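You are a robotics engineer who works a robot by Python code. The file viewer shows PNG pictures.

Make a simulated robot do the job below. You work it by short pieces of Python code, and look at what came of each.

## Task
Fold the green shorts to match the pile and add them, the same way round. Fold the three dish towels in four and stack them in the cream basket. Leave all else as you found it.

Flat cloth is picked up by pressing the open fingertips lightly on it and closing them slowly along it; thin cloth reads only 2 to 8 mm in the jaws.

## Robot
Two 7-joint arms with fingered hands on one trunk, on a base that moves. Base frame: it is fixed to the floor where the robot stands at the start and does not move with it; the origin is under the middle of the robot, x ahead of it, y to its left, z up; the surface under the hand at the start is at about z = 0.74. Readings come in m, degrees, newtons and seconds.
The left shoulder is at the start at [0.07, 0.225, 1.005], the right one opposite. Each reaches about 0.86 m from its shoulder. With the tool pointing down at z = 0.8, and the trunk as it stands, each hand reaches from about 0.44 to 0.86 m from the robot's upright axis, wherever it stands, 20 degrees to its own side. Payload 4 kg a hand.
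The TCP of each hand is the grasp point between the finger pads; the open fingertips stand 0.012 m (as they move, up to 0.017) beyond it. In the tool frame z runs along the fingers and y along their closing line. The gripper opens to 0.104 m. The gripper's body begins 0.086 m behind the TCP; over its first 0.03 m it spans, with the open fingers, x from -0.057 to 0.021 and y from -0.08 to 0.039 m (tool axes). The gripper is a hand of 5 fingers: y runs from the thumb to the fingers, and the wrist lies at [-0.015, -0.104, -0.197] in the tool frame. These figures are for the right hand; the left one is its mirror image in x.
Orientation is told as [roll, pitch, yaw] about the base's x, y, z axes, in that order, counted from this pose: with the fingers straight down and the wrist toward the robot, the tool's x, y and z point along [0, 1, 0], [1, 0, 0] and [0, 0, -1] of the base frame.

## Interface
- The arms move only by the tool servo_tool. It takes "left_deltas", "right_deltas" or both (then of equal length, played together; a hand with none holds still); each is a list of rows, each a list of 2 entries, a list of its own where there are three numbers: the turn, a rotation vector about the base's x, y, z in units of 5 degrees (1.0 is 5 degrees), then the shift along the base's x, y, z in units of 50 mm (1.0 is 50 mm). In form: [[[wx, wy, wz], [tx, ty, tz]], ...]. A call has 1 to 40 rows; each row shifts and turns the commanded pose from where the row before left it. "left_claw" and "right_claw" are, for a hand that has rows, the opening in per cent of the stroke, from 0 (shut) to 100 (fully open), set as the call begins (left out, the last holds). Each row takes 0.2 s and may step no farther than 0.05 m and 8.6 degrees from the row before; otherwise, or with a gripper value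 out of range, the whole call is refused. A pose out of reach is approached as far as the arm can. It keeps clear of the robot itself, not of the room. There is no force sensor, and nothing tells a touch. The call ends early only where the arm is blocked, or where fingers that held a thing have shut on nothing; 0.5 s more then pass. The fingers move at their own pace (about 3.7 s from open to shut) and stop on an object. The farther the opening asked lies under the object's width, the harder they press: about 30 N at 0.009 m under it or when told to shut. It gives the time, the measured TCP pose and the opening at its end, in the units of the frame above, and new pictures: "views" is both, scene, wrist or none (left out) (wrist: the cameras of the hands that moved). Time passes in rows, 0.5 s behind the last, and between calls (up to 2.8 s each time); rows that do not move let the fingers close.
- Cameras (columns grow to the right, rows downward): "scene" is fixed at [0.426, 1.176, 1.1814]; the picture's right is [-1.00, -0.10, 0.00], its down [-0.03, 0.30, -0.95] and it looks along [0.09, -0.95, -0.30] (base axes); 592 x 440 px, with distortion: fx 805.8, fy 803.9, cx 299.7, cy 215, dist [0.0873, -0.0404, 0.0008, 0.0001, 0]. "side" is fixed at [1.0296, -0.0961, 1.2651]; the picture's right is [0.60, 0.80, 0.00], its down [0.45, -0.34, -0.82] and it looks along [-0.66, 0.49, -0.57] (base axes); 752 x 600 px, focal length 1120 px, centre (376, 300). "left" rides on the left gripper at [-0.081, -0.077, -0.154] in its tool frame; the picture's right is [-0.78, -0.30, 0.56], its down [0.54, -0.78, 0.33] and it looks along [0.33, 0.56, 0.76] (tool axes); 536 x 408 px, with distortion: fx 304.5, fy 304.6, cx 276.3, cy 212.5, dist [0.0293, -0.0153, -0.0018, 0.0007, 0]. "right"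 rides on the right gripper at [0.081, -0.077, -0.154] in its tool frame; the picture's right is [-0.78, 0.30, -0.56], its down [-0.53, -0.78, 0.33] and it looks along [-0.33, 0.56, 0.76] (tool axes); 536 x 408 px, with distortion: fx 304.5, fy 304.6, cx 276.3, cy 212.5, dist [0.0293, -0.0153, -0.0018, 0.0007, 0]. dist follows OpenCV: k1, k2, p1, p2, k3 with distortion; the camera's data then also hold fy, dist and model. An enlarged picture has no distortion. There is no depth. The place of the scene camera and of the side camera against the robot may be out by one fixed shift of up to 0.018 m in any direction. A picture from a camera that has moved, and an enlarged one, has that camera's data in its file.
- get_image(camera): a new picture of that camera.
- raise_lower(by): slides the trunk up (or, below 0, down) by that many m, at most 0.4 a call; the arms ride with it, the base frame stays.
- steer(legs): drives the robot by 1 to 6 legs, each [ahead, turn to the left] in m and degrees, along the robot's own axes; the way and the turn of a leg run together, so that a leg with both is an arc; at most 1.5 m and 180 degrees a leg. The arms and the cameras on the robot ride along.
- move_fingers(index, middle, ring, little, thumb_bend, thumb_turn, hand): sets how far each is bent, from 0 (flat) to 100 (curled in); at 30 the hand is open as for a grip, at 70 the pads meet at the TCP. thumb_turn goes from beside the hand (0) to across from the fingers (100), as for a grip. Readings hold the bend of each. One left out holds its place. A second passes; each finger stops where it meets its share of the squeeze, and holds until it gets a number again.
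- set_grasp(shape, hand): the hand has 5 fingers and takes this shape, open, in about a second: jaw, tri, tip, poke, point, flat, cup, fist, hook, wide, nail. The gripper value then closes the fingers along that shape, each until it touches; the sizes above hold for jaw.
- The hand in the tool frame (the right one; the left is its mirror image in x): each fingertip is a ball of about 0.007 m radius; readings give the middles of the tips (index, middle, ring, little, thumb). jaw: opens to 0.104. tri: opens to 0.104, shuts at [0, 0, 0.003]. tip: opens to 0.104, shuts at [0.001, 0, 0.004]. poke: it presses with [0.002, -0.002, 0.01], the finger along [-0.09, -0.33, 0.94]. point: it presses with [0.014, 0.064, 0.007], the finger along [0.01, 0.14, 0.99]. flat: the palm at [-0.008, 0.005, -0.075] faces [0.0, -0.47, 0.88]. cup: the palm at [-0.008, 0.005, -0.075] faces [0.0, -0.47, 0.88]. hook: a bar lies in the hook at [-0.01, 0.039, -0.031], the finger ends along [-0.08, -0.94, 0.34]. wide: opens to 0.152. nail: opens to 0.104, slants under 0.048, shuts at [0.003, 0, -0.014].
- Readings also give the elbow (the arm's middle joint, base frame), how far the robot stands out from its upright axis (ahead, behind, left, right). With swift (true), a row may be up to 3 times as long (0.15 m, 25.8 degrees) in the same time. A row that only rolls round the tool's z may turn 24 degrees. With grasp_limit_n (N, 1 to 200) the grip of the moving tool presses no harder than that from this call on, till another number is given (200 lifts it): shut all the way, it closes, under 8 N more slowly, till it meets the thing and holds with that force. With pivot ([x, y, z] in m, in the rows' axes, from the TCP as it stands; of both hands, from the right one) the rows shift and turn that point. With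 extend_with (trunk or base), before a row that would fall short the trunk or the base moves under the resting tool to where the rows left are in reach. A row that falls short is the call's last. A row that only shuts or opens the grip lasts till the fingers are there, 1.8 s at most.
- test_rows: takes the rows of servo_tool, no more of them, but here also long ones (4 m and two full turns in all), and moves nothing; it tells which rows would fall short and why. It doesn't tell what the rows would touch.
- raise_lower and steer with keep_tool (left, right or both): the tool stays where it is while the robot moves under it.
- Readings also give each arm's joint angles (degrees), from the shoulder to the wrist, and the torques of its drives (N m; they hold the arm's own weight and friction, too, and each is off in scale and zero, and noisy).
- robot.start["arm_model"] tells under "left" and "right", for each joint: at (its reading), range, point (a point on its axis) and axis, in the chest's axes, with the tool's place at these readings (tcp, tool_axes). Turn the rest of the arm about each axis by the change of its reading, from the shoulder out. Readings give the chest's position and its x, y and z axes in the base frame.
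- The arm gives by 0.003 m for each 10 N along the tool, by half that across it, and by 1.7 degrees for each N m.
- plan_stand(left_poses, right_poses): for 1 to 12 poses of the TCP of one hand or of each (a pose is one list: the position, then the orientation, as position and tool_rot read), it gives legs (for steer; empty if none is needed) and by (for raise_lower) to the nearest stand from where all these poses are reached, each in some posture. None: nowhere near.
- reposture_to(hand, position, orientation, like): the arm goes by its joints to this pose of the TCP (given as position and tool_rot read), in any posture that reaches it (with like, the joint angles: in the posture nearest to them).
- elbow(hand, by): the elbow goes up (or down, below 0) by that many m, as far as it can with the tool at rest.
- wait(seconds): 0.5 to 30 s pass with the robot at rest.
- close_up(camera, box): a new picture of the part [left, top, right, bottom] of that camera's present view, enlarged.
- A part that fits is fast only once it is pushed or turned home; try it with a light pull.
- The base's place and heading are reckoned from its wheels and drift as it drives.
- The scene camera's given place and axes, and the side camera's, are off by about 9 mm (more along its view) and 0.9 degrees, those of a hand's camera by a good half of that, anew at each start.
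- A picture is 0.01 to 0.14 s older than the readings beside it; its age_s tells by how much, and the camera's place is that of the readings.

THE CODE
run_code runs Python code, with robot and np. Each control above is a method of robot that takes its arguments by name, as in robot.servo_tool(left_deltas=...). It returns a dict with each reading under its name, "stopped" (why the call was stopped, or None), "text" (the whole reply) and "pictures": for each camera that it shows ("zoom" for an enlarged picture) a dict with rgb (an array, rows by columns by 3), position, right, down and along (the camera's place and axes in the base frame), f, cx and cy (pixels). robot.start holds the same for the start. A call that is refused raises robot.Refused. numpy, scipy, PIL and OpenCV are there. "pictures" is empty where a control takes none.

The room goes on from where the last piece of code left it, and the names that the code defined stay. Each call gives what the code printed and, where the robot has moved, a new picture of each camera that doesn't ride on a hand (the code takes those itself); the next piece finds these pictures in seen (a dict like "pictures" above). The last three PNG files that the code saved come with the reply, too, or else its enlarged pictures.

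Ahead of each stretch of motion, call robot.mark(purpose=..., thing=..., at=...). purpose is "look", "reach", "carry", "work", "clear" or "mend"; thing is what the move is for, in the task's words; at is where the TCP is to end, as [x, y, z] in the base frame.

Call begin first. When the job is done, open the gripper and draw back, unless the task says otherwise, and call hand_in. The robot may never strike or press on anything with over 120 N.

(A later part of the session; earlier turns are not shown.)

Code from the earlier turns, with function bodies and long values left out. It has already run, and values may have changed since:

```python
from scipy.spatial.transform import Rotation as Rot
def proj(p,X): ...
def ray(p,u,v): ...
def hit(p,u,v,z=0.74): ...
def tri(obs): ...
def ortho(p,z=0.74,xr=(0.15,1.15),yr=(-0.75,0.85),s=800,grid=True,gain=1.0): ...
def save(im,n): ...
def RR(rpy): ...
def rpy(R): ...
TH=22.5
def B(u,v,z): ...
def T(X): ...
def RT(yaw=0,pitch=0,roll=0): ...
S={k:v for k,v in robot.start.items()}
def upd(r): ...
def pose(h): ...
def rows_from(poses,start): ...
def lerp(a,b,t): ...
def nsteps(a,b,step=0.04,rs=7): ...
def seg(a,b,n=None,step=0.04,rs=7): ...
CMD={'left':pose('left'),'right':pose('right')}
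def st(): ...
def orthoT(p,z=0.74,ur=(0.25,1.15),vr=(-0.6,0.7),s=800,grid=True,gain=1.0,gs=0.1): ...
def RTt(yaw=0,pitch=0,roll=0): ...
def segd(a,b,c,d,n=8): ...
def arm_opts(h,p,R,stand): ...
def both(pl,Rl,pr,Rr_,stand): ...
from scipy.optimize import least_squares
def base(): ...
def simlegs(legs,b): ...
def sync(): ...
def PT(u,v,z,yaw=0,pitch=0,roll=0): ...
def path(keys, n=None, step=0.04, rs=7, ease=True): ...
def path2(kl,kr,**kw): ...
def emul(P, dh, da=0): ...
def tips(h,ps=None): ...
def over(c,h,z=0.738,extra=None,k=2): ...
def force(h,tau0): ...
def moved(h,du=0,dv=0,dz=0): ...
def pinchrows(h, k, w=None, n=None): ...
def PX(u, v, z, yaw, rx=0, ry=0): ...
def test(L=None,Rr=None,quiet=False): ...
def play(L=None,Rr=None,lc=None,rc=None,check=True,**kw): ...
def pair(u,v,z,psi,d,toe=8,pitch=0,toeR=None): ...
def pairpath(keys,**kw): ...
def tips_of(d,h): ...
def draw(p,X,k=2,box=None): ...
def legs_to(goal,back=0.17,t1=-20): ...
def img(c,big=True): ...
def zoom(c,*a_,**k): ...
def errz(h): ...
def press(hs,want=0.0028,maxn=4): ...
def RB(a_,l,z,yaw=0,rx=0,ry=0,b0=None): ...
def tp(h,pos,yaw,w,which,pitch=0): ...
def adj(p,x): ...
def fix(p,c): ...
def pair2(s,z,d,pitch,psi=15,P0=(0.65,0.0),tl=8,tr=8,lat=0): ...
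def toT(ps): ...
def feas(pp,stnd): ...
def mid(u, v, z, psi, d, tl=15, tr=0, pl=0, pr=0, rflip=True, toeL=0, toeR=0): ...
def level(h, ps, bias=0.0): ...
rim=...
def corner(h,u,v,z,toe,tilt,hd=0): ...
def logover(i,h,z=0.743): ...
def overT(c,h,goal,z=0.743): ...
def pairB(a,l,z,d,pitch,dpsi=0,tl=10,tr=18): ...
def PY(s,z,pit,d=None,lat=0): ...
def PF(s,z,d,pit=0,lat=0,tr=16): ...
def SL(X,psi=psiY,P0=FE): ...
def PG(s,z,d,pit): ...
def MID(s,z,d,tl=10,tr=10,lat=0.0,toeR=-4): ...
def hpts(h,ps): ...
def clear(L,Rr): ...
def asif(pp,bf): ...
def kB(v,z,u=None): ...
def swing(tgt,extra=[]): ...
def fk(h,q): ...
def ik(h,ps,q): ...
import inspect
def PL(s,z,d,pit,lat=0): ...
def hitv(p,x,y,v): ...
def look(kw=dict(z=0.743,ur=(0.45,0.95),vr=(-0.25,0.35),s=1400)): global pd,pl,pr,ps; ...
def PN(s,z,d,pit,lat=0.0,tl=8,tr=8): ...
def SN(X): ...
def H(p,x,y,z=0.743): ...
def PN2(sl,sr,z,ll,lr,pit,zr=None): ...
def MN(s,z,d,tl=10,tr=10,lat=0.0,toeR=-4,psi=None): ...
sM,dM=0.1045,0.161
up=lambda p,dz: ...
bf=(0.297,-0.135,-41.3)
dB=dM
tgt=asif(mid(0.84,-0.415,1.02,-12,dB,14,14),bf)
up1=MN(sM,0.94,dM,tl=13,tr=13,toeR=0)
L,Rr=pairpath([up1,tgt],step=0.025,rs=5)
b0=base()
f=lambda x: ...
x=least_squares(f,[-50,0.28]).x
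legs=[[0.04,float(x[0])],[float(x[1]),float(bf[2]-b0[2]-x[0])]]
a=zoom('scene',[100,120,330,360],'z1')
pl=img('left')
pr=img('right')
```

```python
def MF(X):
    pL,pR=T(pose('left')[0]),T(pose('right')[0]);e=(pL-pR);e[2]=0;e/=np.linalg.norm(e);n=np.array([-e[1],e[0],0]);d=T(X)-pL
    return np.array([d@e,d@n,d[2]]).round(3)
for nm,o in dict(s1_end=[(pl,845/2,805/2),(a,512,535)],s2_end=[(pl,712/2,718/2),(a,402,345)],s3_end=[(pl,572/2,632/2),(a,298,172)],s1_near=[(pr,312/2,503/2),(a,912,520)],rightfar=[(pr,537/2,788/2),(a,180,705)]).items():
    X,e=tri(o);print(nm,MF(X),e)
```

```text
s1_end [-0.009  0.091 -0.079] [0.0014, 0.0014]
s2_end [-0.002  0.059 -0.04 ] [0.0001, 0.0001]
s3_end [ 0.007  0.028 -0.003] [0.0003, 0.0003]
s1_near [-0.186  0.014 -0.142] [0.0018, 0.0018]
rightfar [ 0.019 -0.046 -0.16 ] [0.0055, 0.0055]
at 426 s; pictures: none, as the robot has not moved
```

```python
def kR(v,z,pit=0,u=0.870,psi=0,t=14): return mid(u,v,z,psi,dM,t,t,pl=pit,pr=pit)
drape=[(-0.29,1.012),(-0.245,0.99),(-0.25,0.955),(-0.31,0.92),(-0.38,0.88),(-0.43,0.835),(-0.455,0.80),(-0.462,0.788),(-0.455,0.87)]
for hb in (-32,-35,-38,-41.3):
    bb=(0.297,-0.135,hb)
    L,Rr=pairpath([asif(kR(v,z),bb) for v,z in drape],step=0.03,rs=6)
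    print(hb,len(L),test(L,Rr),min(clear(L,Rr)))
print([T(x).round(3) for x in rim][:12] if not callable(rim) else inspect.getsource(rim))
```

```text
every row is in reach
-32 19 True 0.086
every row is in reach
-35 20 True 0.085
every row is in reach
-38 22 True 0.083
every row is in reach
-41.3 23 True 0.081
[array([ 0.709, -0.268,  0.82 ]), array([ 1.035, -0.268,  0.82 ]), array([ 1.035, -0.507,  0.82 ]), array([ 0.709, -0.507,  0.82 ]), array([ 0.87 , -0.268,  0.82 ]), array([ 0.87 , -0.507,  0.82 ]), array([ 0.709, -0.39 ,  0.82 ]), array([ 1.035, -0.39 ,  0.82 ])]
at 426 s; pictures: scene, side
```

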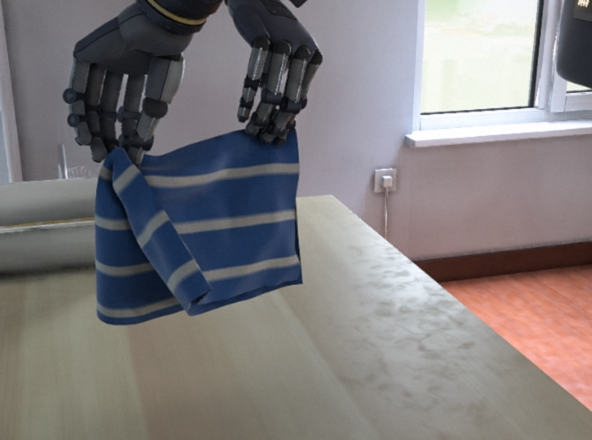

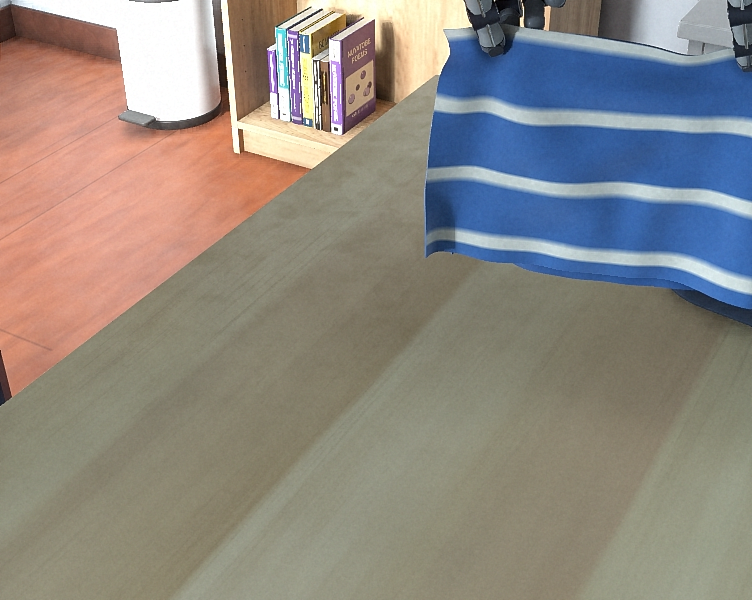

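```python
b0=base();cam=np.array([0.914,-0.483,1.27])
def rel(X):
    q=T(X)-[b0[0],b0[1],0];return Rot.from_euler('z',-b0[2],degrees=True).apply(q)
P=[rel(x) for h in CMD for x in hpts(h,CMD[h])]+[rel(S[h+'_elbow']) for h in CMD]
drape=[(-0.27,1.012),(-0.215,0.99),(-0.22,0.952),(-0.31,0.92),(-0.38,0.88),(-0.43,0.835),(-0.455,0.80),(-0.462,0.788),(-0.455,0.87)]
for bb in [(0.297,-0.135,-32),(0.297,-0.11,-35),(0.297,-0.09,-37),(0.297,-0.07,-39),(0.297,-0.11,-32)]:
    f=lambda x:simlegs([[0.04,x[0]],[x[1],bb[2]-b0[2]-x[0]]],b0)[:2]-np.array(bb[:2])
    x=least_squares(f,[-50,0.28]).x;lg=[[0.04,float(x[0])],[float(x[1]),float(bb[2]-b0[2]-x[0])]]
    dm=9
    for t in np.linspace(0.01,1,30):
        q=simlegs([lg[0],[lg[1][0]*t,lg[1][1]*t]],b0);W=Rot.from_euler('z',q[2],degrees=True).apply(P)+[q[0],q[1],0];dm=min(dm,np.linalg.norm(W-cam,axis=1).min())
    L,Rr=pairpath([asif(kR(v,z),bb) for v,z in drape],step=0.03,rs=6)
    print(bb,np.round(lg,2).tolist(),'cam',round(dm,3),'centre',((W[0]+W[7])/2).round(3),test(L,Rr))
```

```text
every row is in reach
(0.297, -0.135, -32) [[0.04, -61.45], [0.26, 36.95]] cam 0.175 centre [ 0.878 -0.324  1.02 ] True
every row is in reach
(0.297, -0.11, -35) [[0.04, -52.18], [0.24, 24.68]] cam 0.189 centre [ 0.867 -0.329  1.02 ] True
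every row is in reach
(0.297, -0.09, -37) [[0.04, -44.47], [0.22, 14.97]] cam 0.201 centre [ 0.859 -0.328  1.02 ] True
right hand would fall short: row 17, 18 (row 17: the arm is stretched; short by 0.013 m and 0.0 degrees; another posture of the arm reaches the last pose; with extend_with the robot looks for a place from which the rows are in reach)
(0.297, -0.07, -39) [[0.04, -36.12], [0.21, 4.62]] cam 0.207 centre [ 0.851 -0.328  1.02 ] False
every row is in reach
(0.297, -0.11, -32) [[0.04, -54.76], [0.24, 30.26]] cam 0.185 centre [ 0.878 -0.299  1.02 ] True
at 426 s; pictures: scene, side
```

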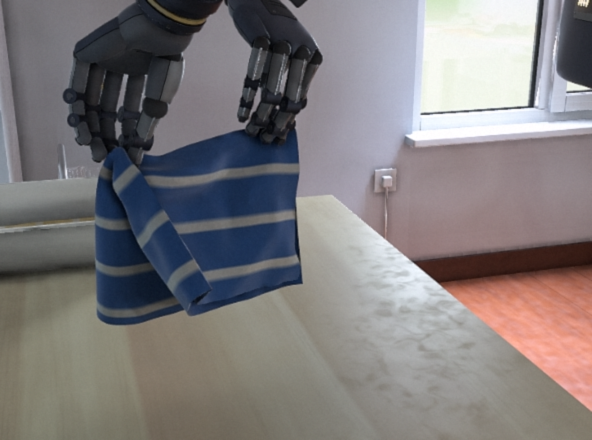

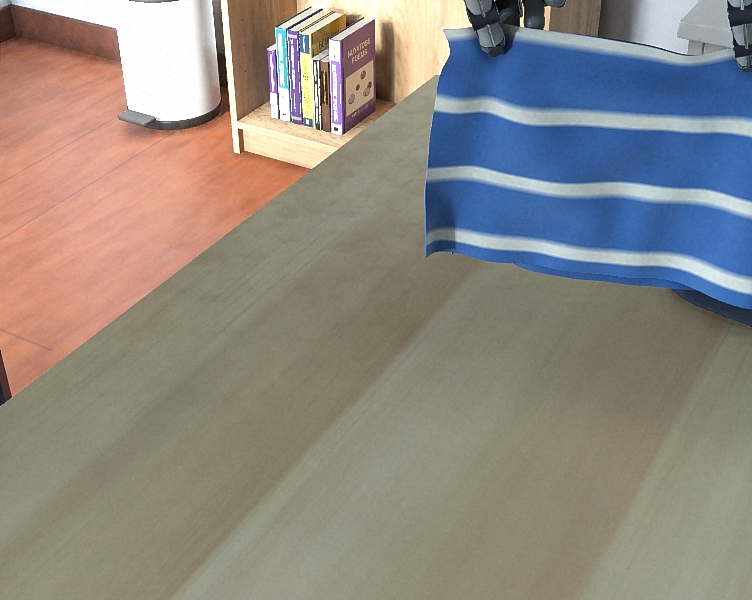

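```python
bb=(0.297,-0.118,-34)
f=lambda x:simlegs([[0.04,x[0]],[x[1],bb[2]-b0[2]-x[0]]],b0)[:2]-np.array(bb[:2])
x=least_squares(f,[-50,0.28]).x;lg=[[0.04,float(x[0])],[float(x[1]),float(bb[2]-b0[2]-x[0])]];print(lg)
robot.mark(purpose='carry',thing='blue dish towel',at=[float(x) for x in B(0.871,-0.327,1.02)])
r=upd(robot.steer(legs=lg));sync();st();print(base(),r['stopped'])
ps=img('scene',big=False);pl=img('left',big=False);pr=img('right',big=False)
over('left','left',z=0.775,extra=rim);over('right','right',z=0.775,extra=rim);over('scene',['left','right'],z=0.82,extra=rim)
```

```text
[[0.04, -55.27634213096287], [0.24197799465866707, 28.776342130962867]]
left T [ 0.9488 -0.3199  1.0202] rpy [ 14.1   0.  -94.2] w 0.0 err [0. 0. 0.] q [114.3, 35.5, -130.7, 80.2, -52.5, 31.3, 139.2] elb [0.79 0.05 1.32]
right T [ 0.7886 -0.3079  1.0204] rpy [-13.9  -0.1  85.8] w 0.0 err [0. 0. 0.] q [110.2, 6.3, -120.8, 76.7, -24.8, 44.2, 94.2] elb [ 0.48 -0.52  1.32]
t 431.0 chest [ 0.292 -0.109  1.213]
(np.float64(0.29491341864666387), np.float64(-0.10906019210572462), -33.3) None
at 432 s; pictures: scene, side, left_o.png, right_o.png, scene_o.png
```

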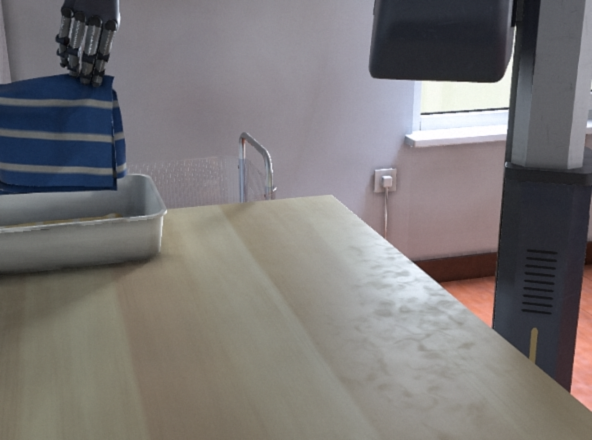

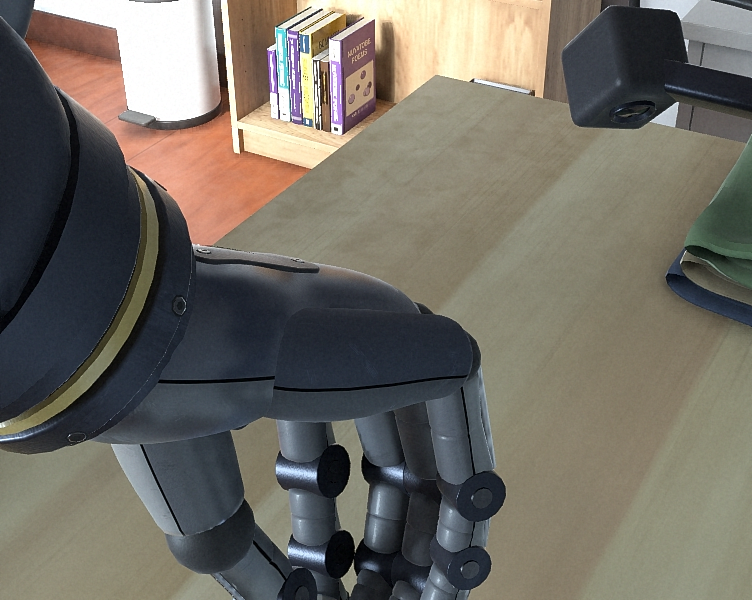

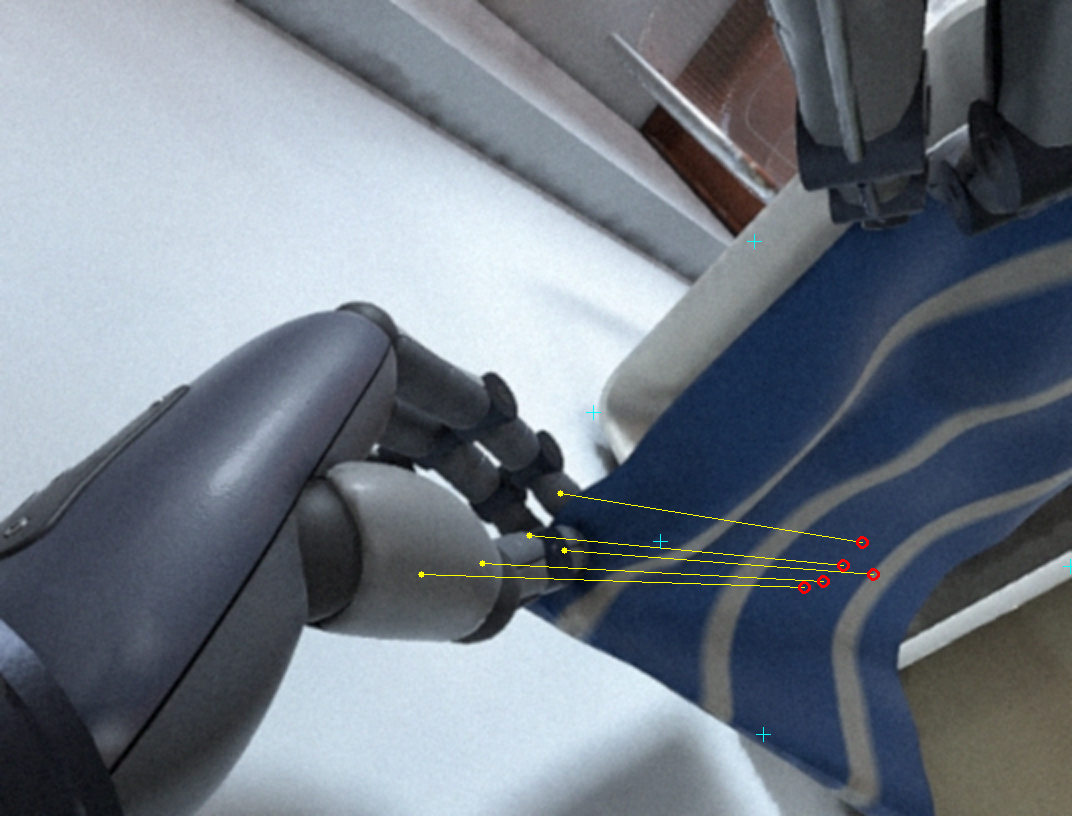

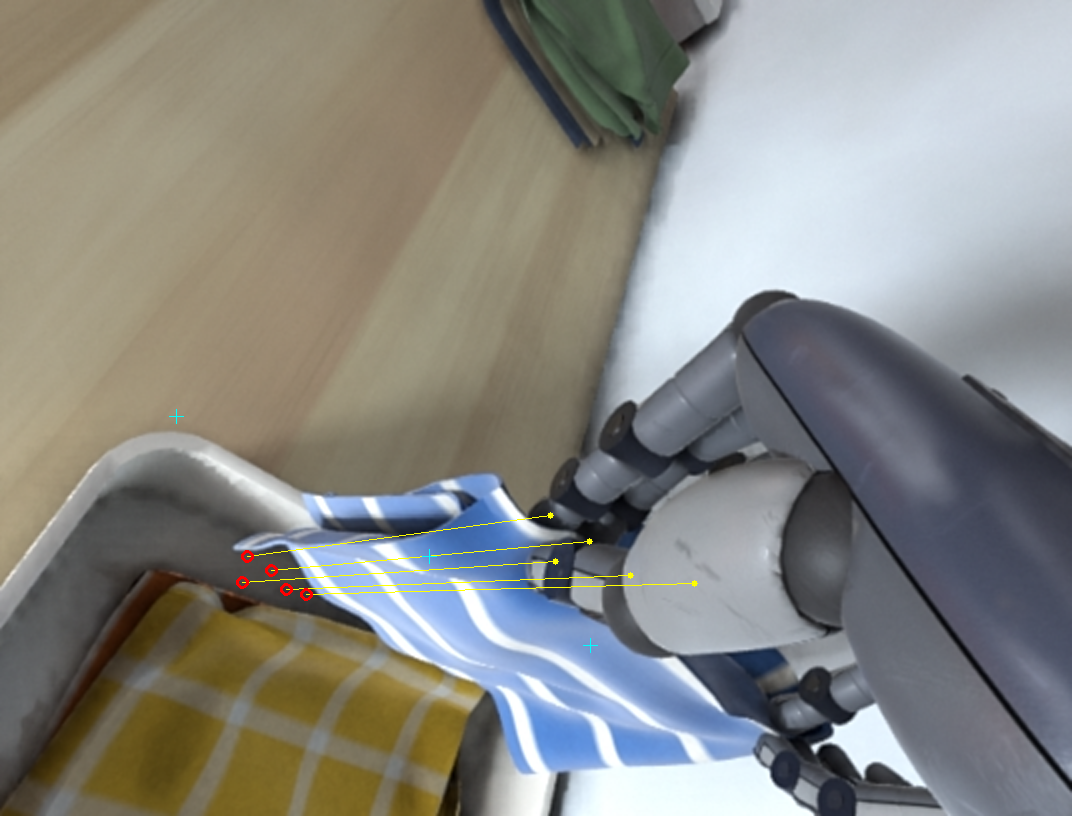

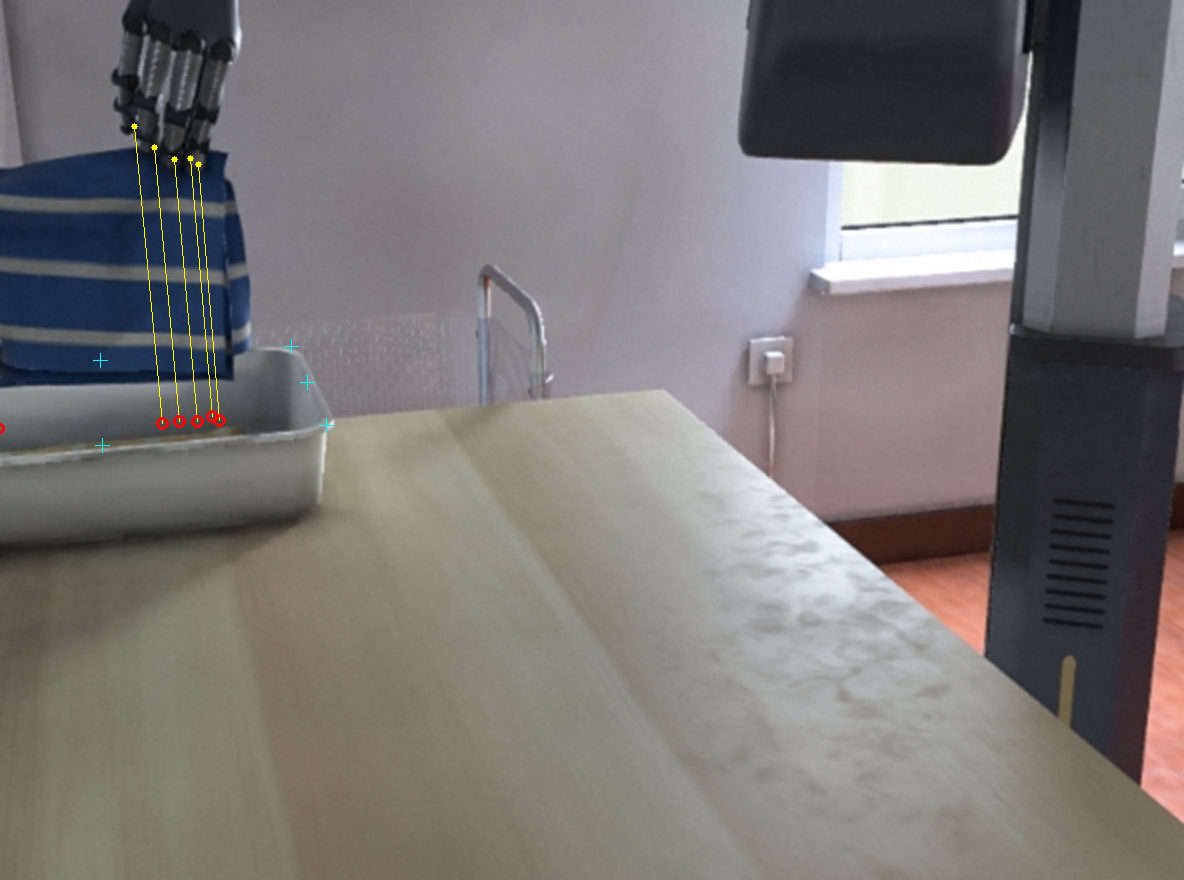

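```python
kw=dict(ur=(0.65,1.1),vr=(-0.58,-0.2),s=1800)
save(np.hstack([orthoT(pr,z=0.77,**kw),orthoT(pr,z=0.82,**kw)]),'o1');save(np.hstack([orthoT(pl,z=0.82,**kw),orthoT(ps,z=0.82,**kw)]),'o2')
```

```text
at 432 s; pictures: o1.png, o2.png
```

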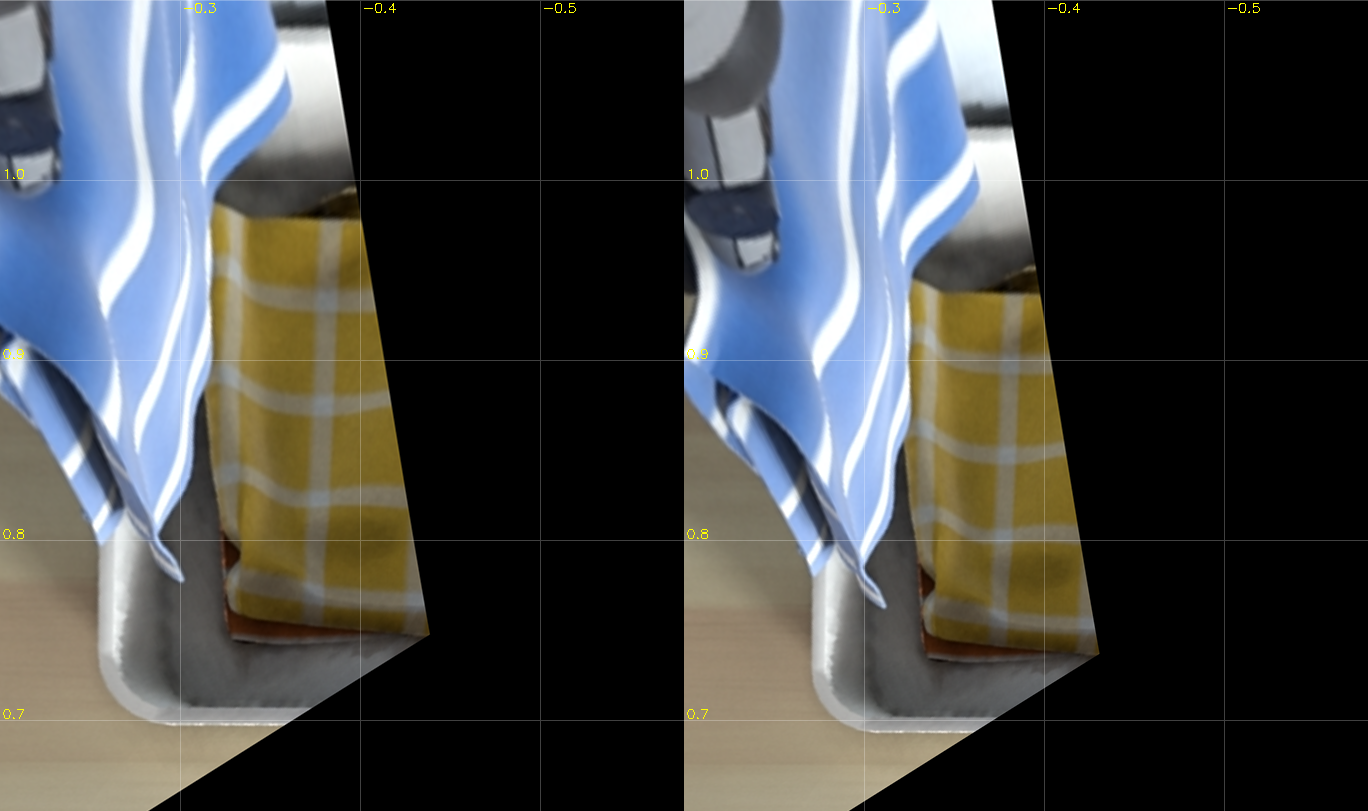

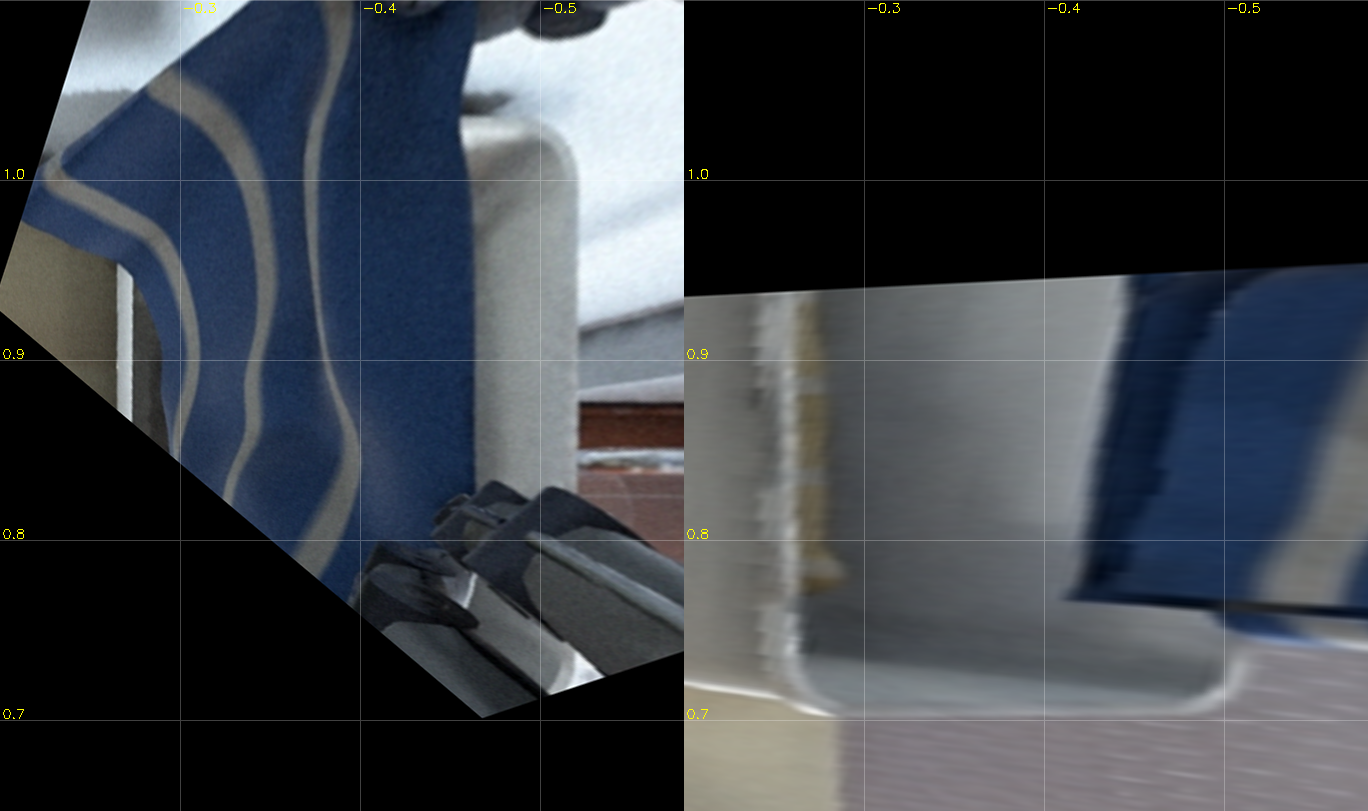

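```python
def kR(v,z,pit=0,u=0.868,psi=0,t=14): return mid(u,v,z,psi,dM,t,t,pl=pit,pr=pit)
keys=[kR(-0.26,1.012),kR(-0.215,0.995),kR(-0.21,0.972),kR(-0.228,0.952),kR(-0.30,0.928),kR(-0.375,0.898,1),kR(-0.428,0.862,3),kR(-0.455,0.822,5)]
L,Rr=pairpath(keys+[kR(-0.465,0.788,6)],step=0.022,rs=5);print(len(L),test(L,Rr),min(clear(L,Rr)))
robot.mark(purpose='carry',thing='blue dish towel',at=[float(x) for x in B(0.868,-0.465,0.79)])
if test(L,Rr,True):
    L,Rr=pairpath(keys,step=0.022,rs=5);play(L,Rr)
    ps=img('scene',big=False);pl=img('left',big=False);pr=img('right',big=False)
    over('left','left',z=0.775,extra=rim);over('right','right',z=0.775,extra=rim);a=zoom('scene',[0,140,180,275],'z1')
```

```text
every row is in reach
25 True 0.085
left T [ 0.9486 -0.4547  0.8215] rpy [ 13.8  -4.7 -89.9] w 0.0 err [ 0.1  0.3 -0.5] q [76.3, 11.9, -108.4, 40.2, -62.9, 24.4, 133.4] elb [ 0.77 -0.09  1.13]
right T [ 0.7878 -0.4545  0.8216] rpy [-13.7   5.1  90. ] w 0.0 err [ 0.3  0.5 -0.4] q [80.1, 10.9, -111.7, 49.7, -44.2, 56.1, 71.4] elb [ 0.47 -0.55  1.15]
t 439.1 chest [ 0.293 -0.109  1.214]
at 439 s; pictures: scene, side, left_o.png, right_o.png, z1.png
```

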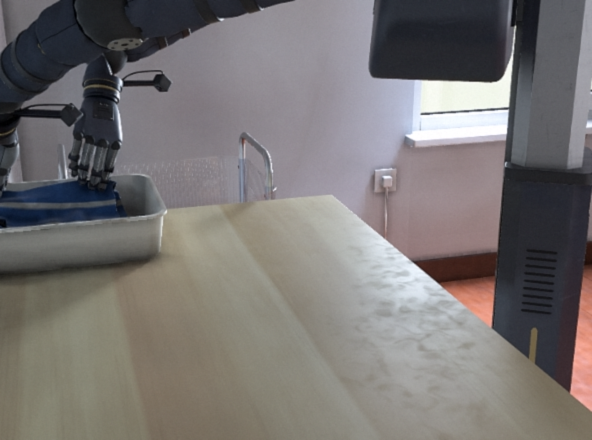

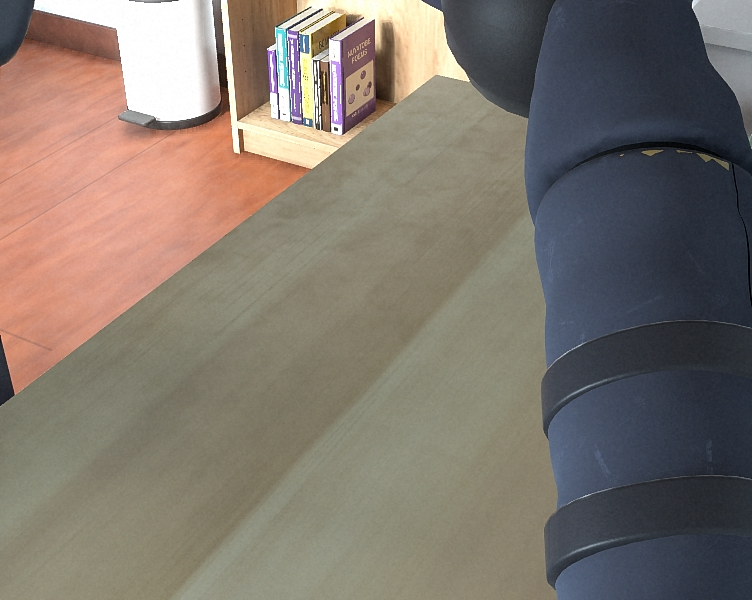

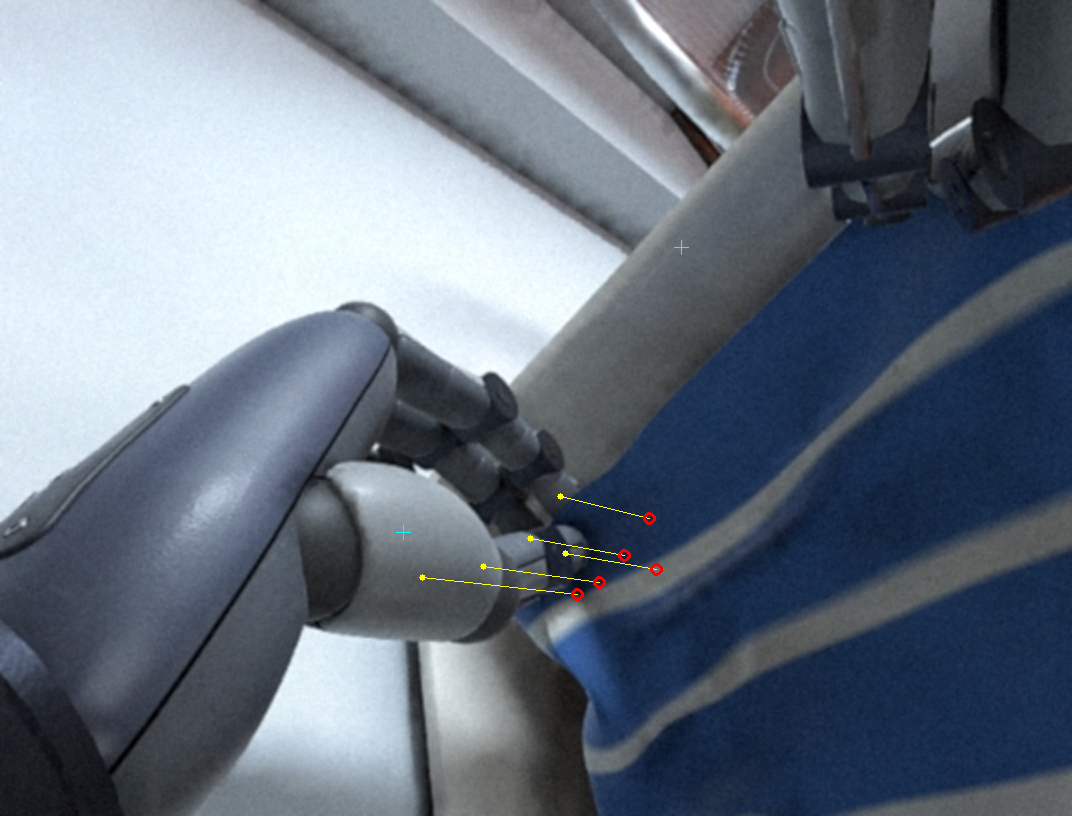

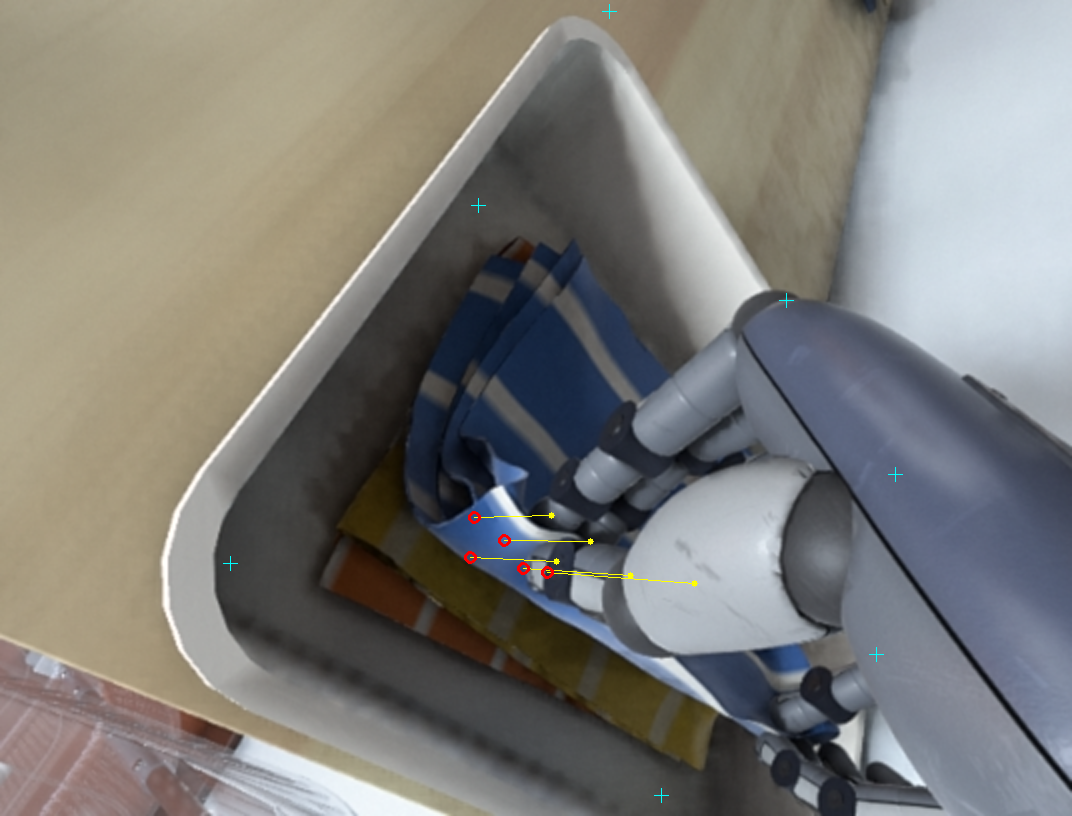

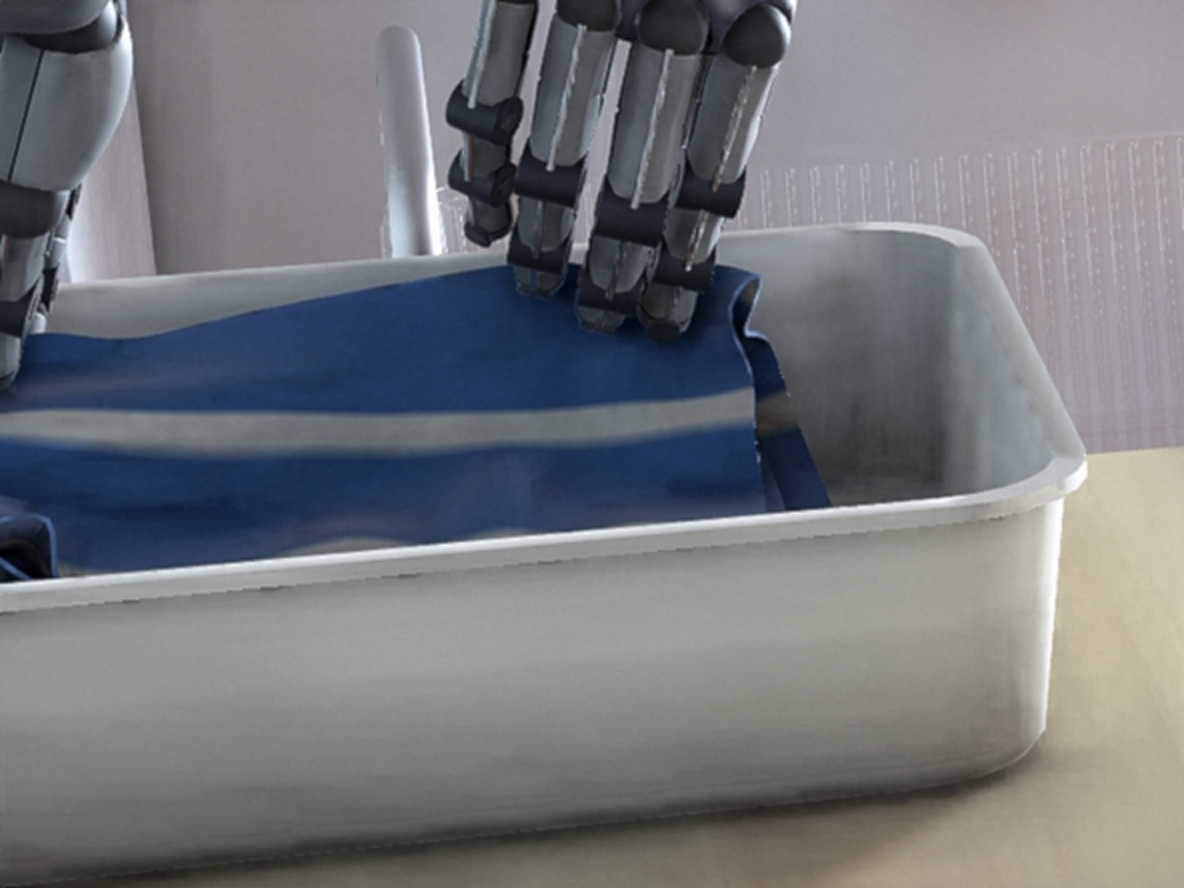

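```python
kw=dict(ur=(0.65,1.1),vr=(-0.58,-0.2),s=1800)
save(np.hstack([orthoT(pr,z=0.765,**kw),orthoT(pr,z=0.82,**kw)]),'o1');save(np.hstack([orthoT(pl,z=0.82,**kw),orthoT(pl,z=0.785,**kw)]),'o2')
```

```text
at 439 s; pictures: o1.png, o2.png
```

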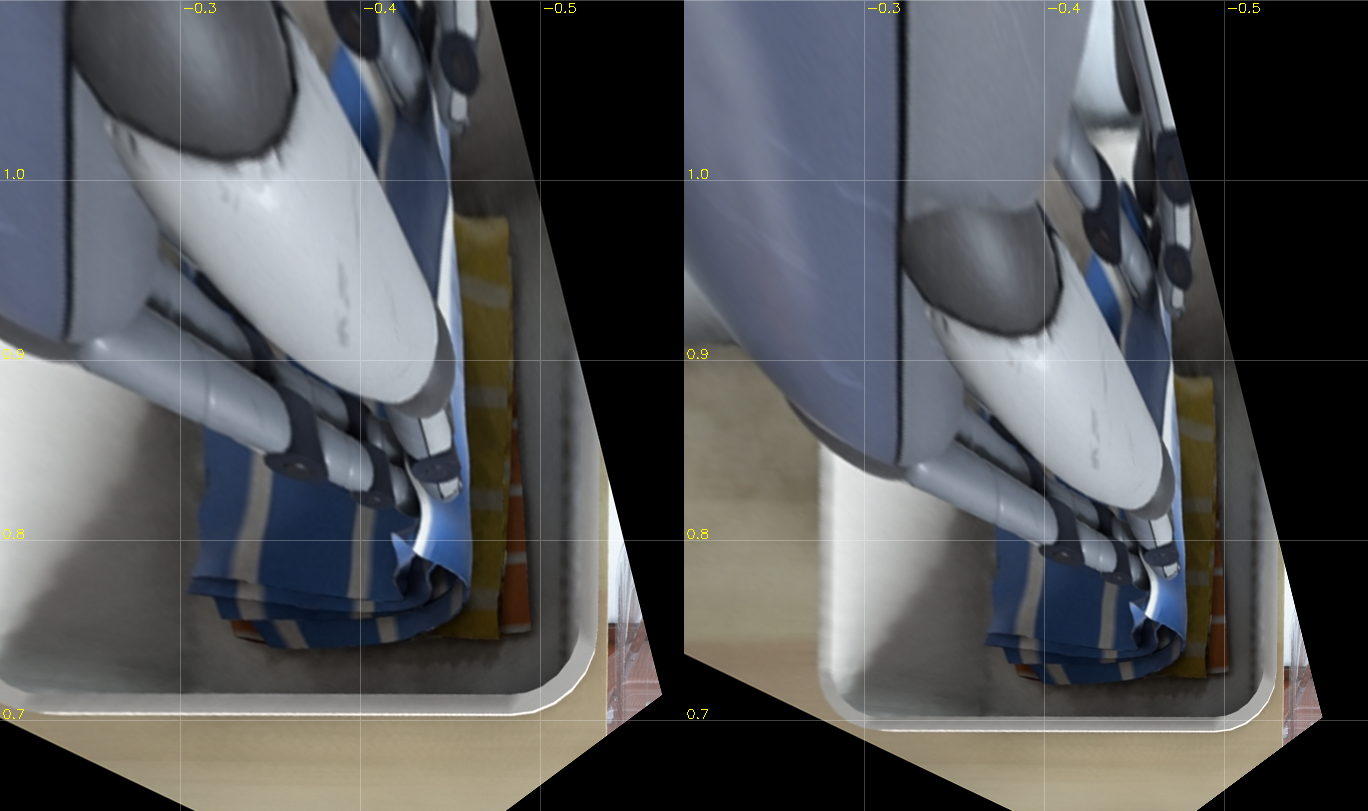

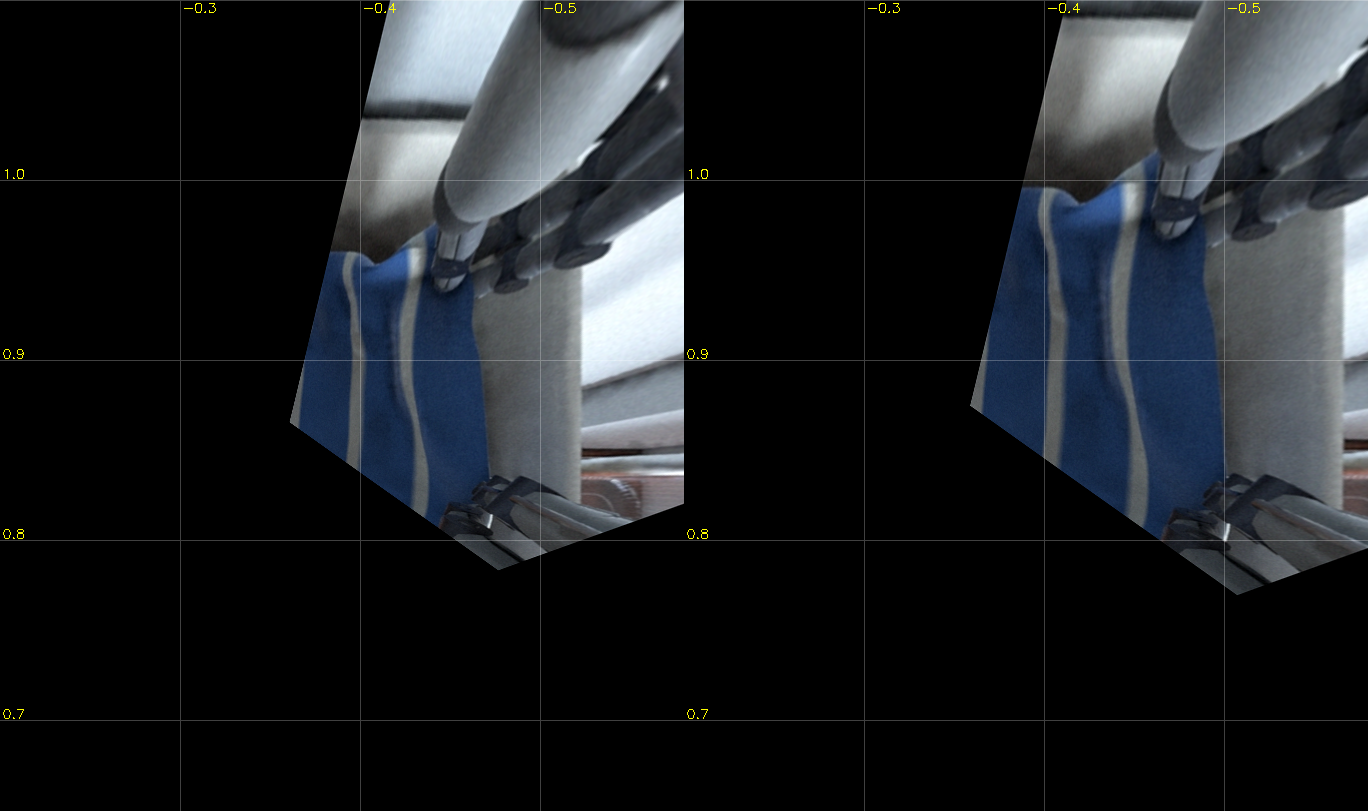

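```python
robot.mark(purpose='carry',thing='blue dish towel',at=[float(x) for x in B(0.868,-0.47,0.786)])
L,Rr=pairpath([kR(-0.465,0.803,5),kR(-0.47,0.786,5)],step=0.011,rs=5);play(L,Rr)
ks=[kR(-0.47,0.786,5),kR(-0.47,0.786,5),kR(-0.47,0.786,5),kR(-0.47,0.787,5),kR(-0.471,0.794,5),kR(-0.471,0.808,4),kR(-0.47,0.83,3),kR(-0.462,0.86,2),kR(-0.445,0.89,0),kR(-0.42,0.915,0,u=0.86),kR(-0.40,0.93,0,u=0.85)]
robot.mark(purpose='clear',thing='blue dish towel',at=[float(x) for x in B(0.85,-0.40,0.93)])
play([k[0] for k in ks],[k[1] for k in ks],lc=22,rc=22)
ps=img('scene',big=False);pl=img('left');pr=img('right');a=zoom('scene',[0,140,180,275],'z1')
```

```text
left T [ 0.9491 -0.4701  0.7856] rpy [ 13.9  -4.7 -89.9] w 0.0 err [ 0.6 -0.1 -0.4] q [69.0, 2.2, -98.9, 20.1, -57.5, 28.9, 116.4] elb [ 0.73 -0.13  1.09]
right T [ 0.7874 -0.4704  0.7855] rpy [-13.7   5.2  89.9] w 0.0 err [-0.1 -0.4 -0.5] q [75.0, 8.3, -110.5, 40.0, -43.6, 58.3, 65.0] elb [ 0.48 -0.53  1.12]
t 440.7 chest [ 0.292 -0.109  1.214]
left T [ 0.931  -0.3998  0.9296] rpy [ 13.9   0.1 -89.8] w 0.0232 err [ 0.5  0.2 -0.4] q [98.2, 24.2, -122.6, 70.1, -73.1, 26.6, 159.7] elb [ 0.8  -0.03  1.25]
right T [ 0.7692 -0.3985  0.9297] rpy [-14.   0.  90.] w 0.0227 err [-0.3  1.5 -0.3] q [91.5, 17.7, -109.4, 71.5, -43.4, 53.6, 85.8] elb [ 0.45 -0.58  1.22]
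t 444.6 chest [ 0.293 -0.109  1.214]
at 445 s; pictures: scene, side, left.png, right.png, z1.png
```

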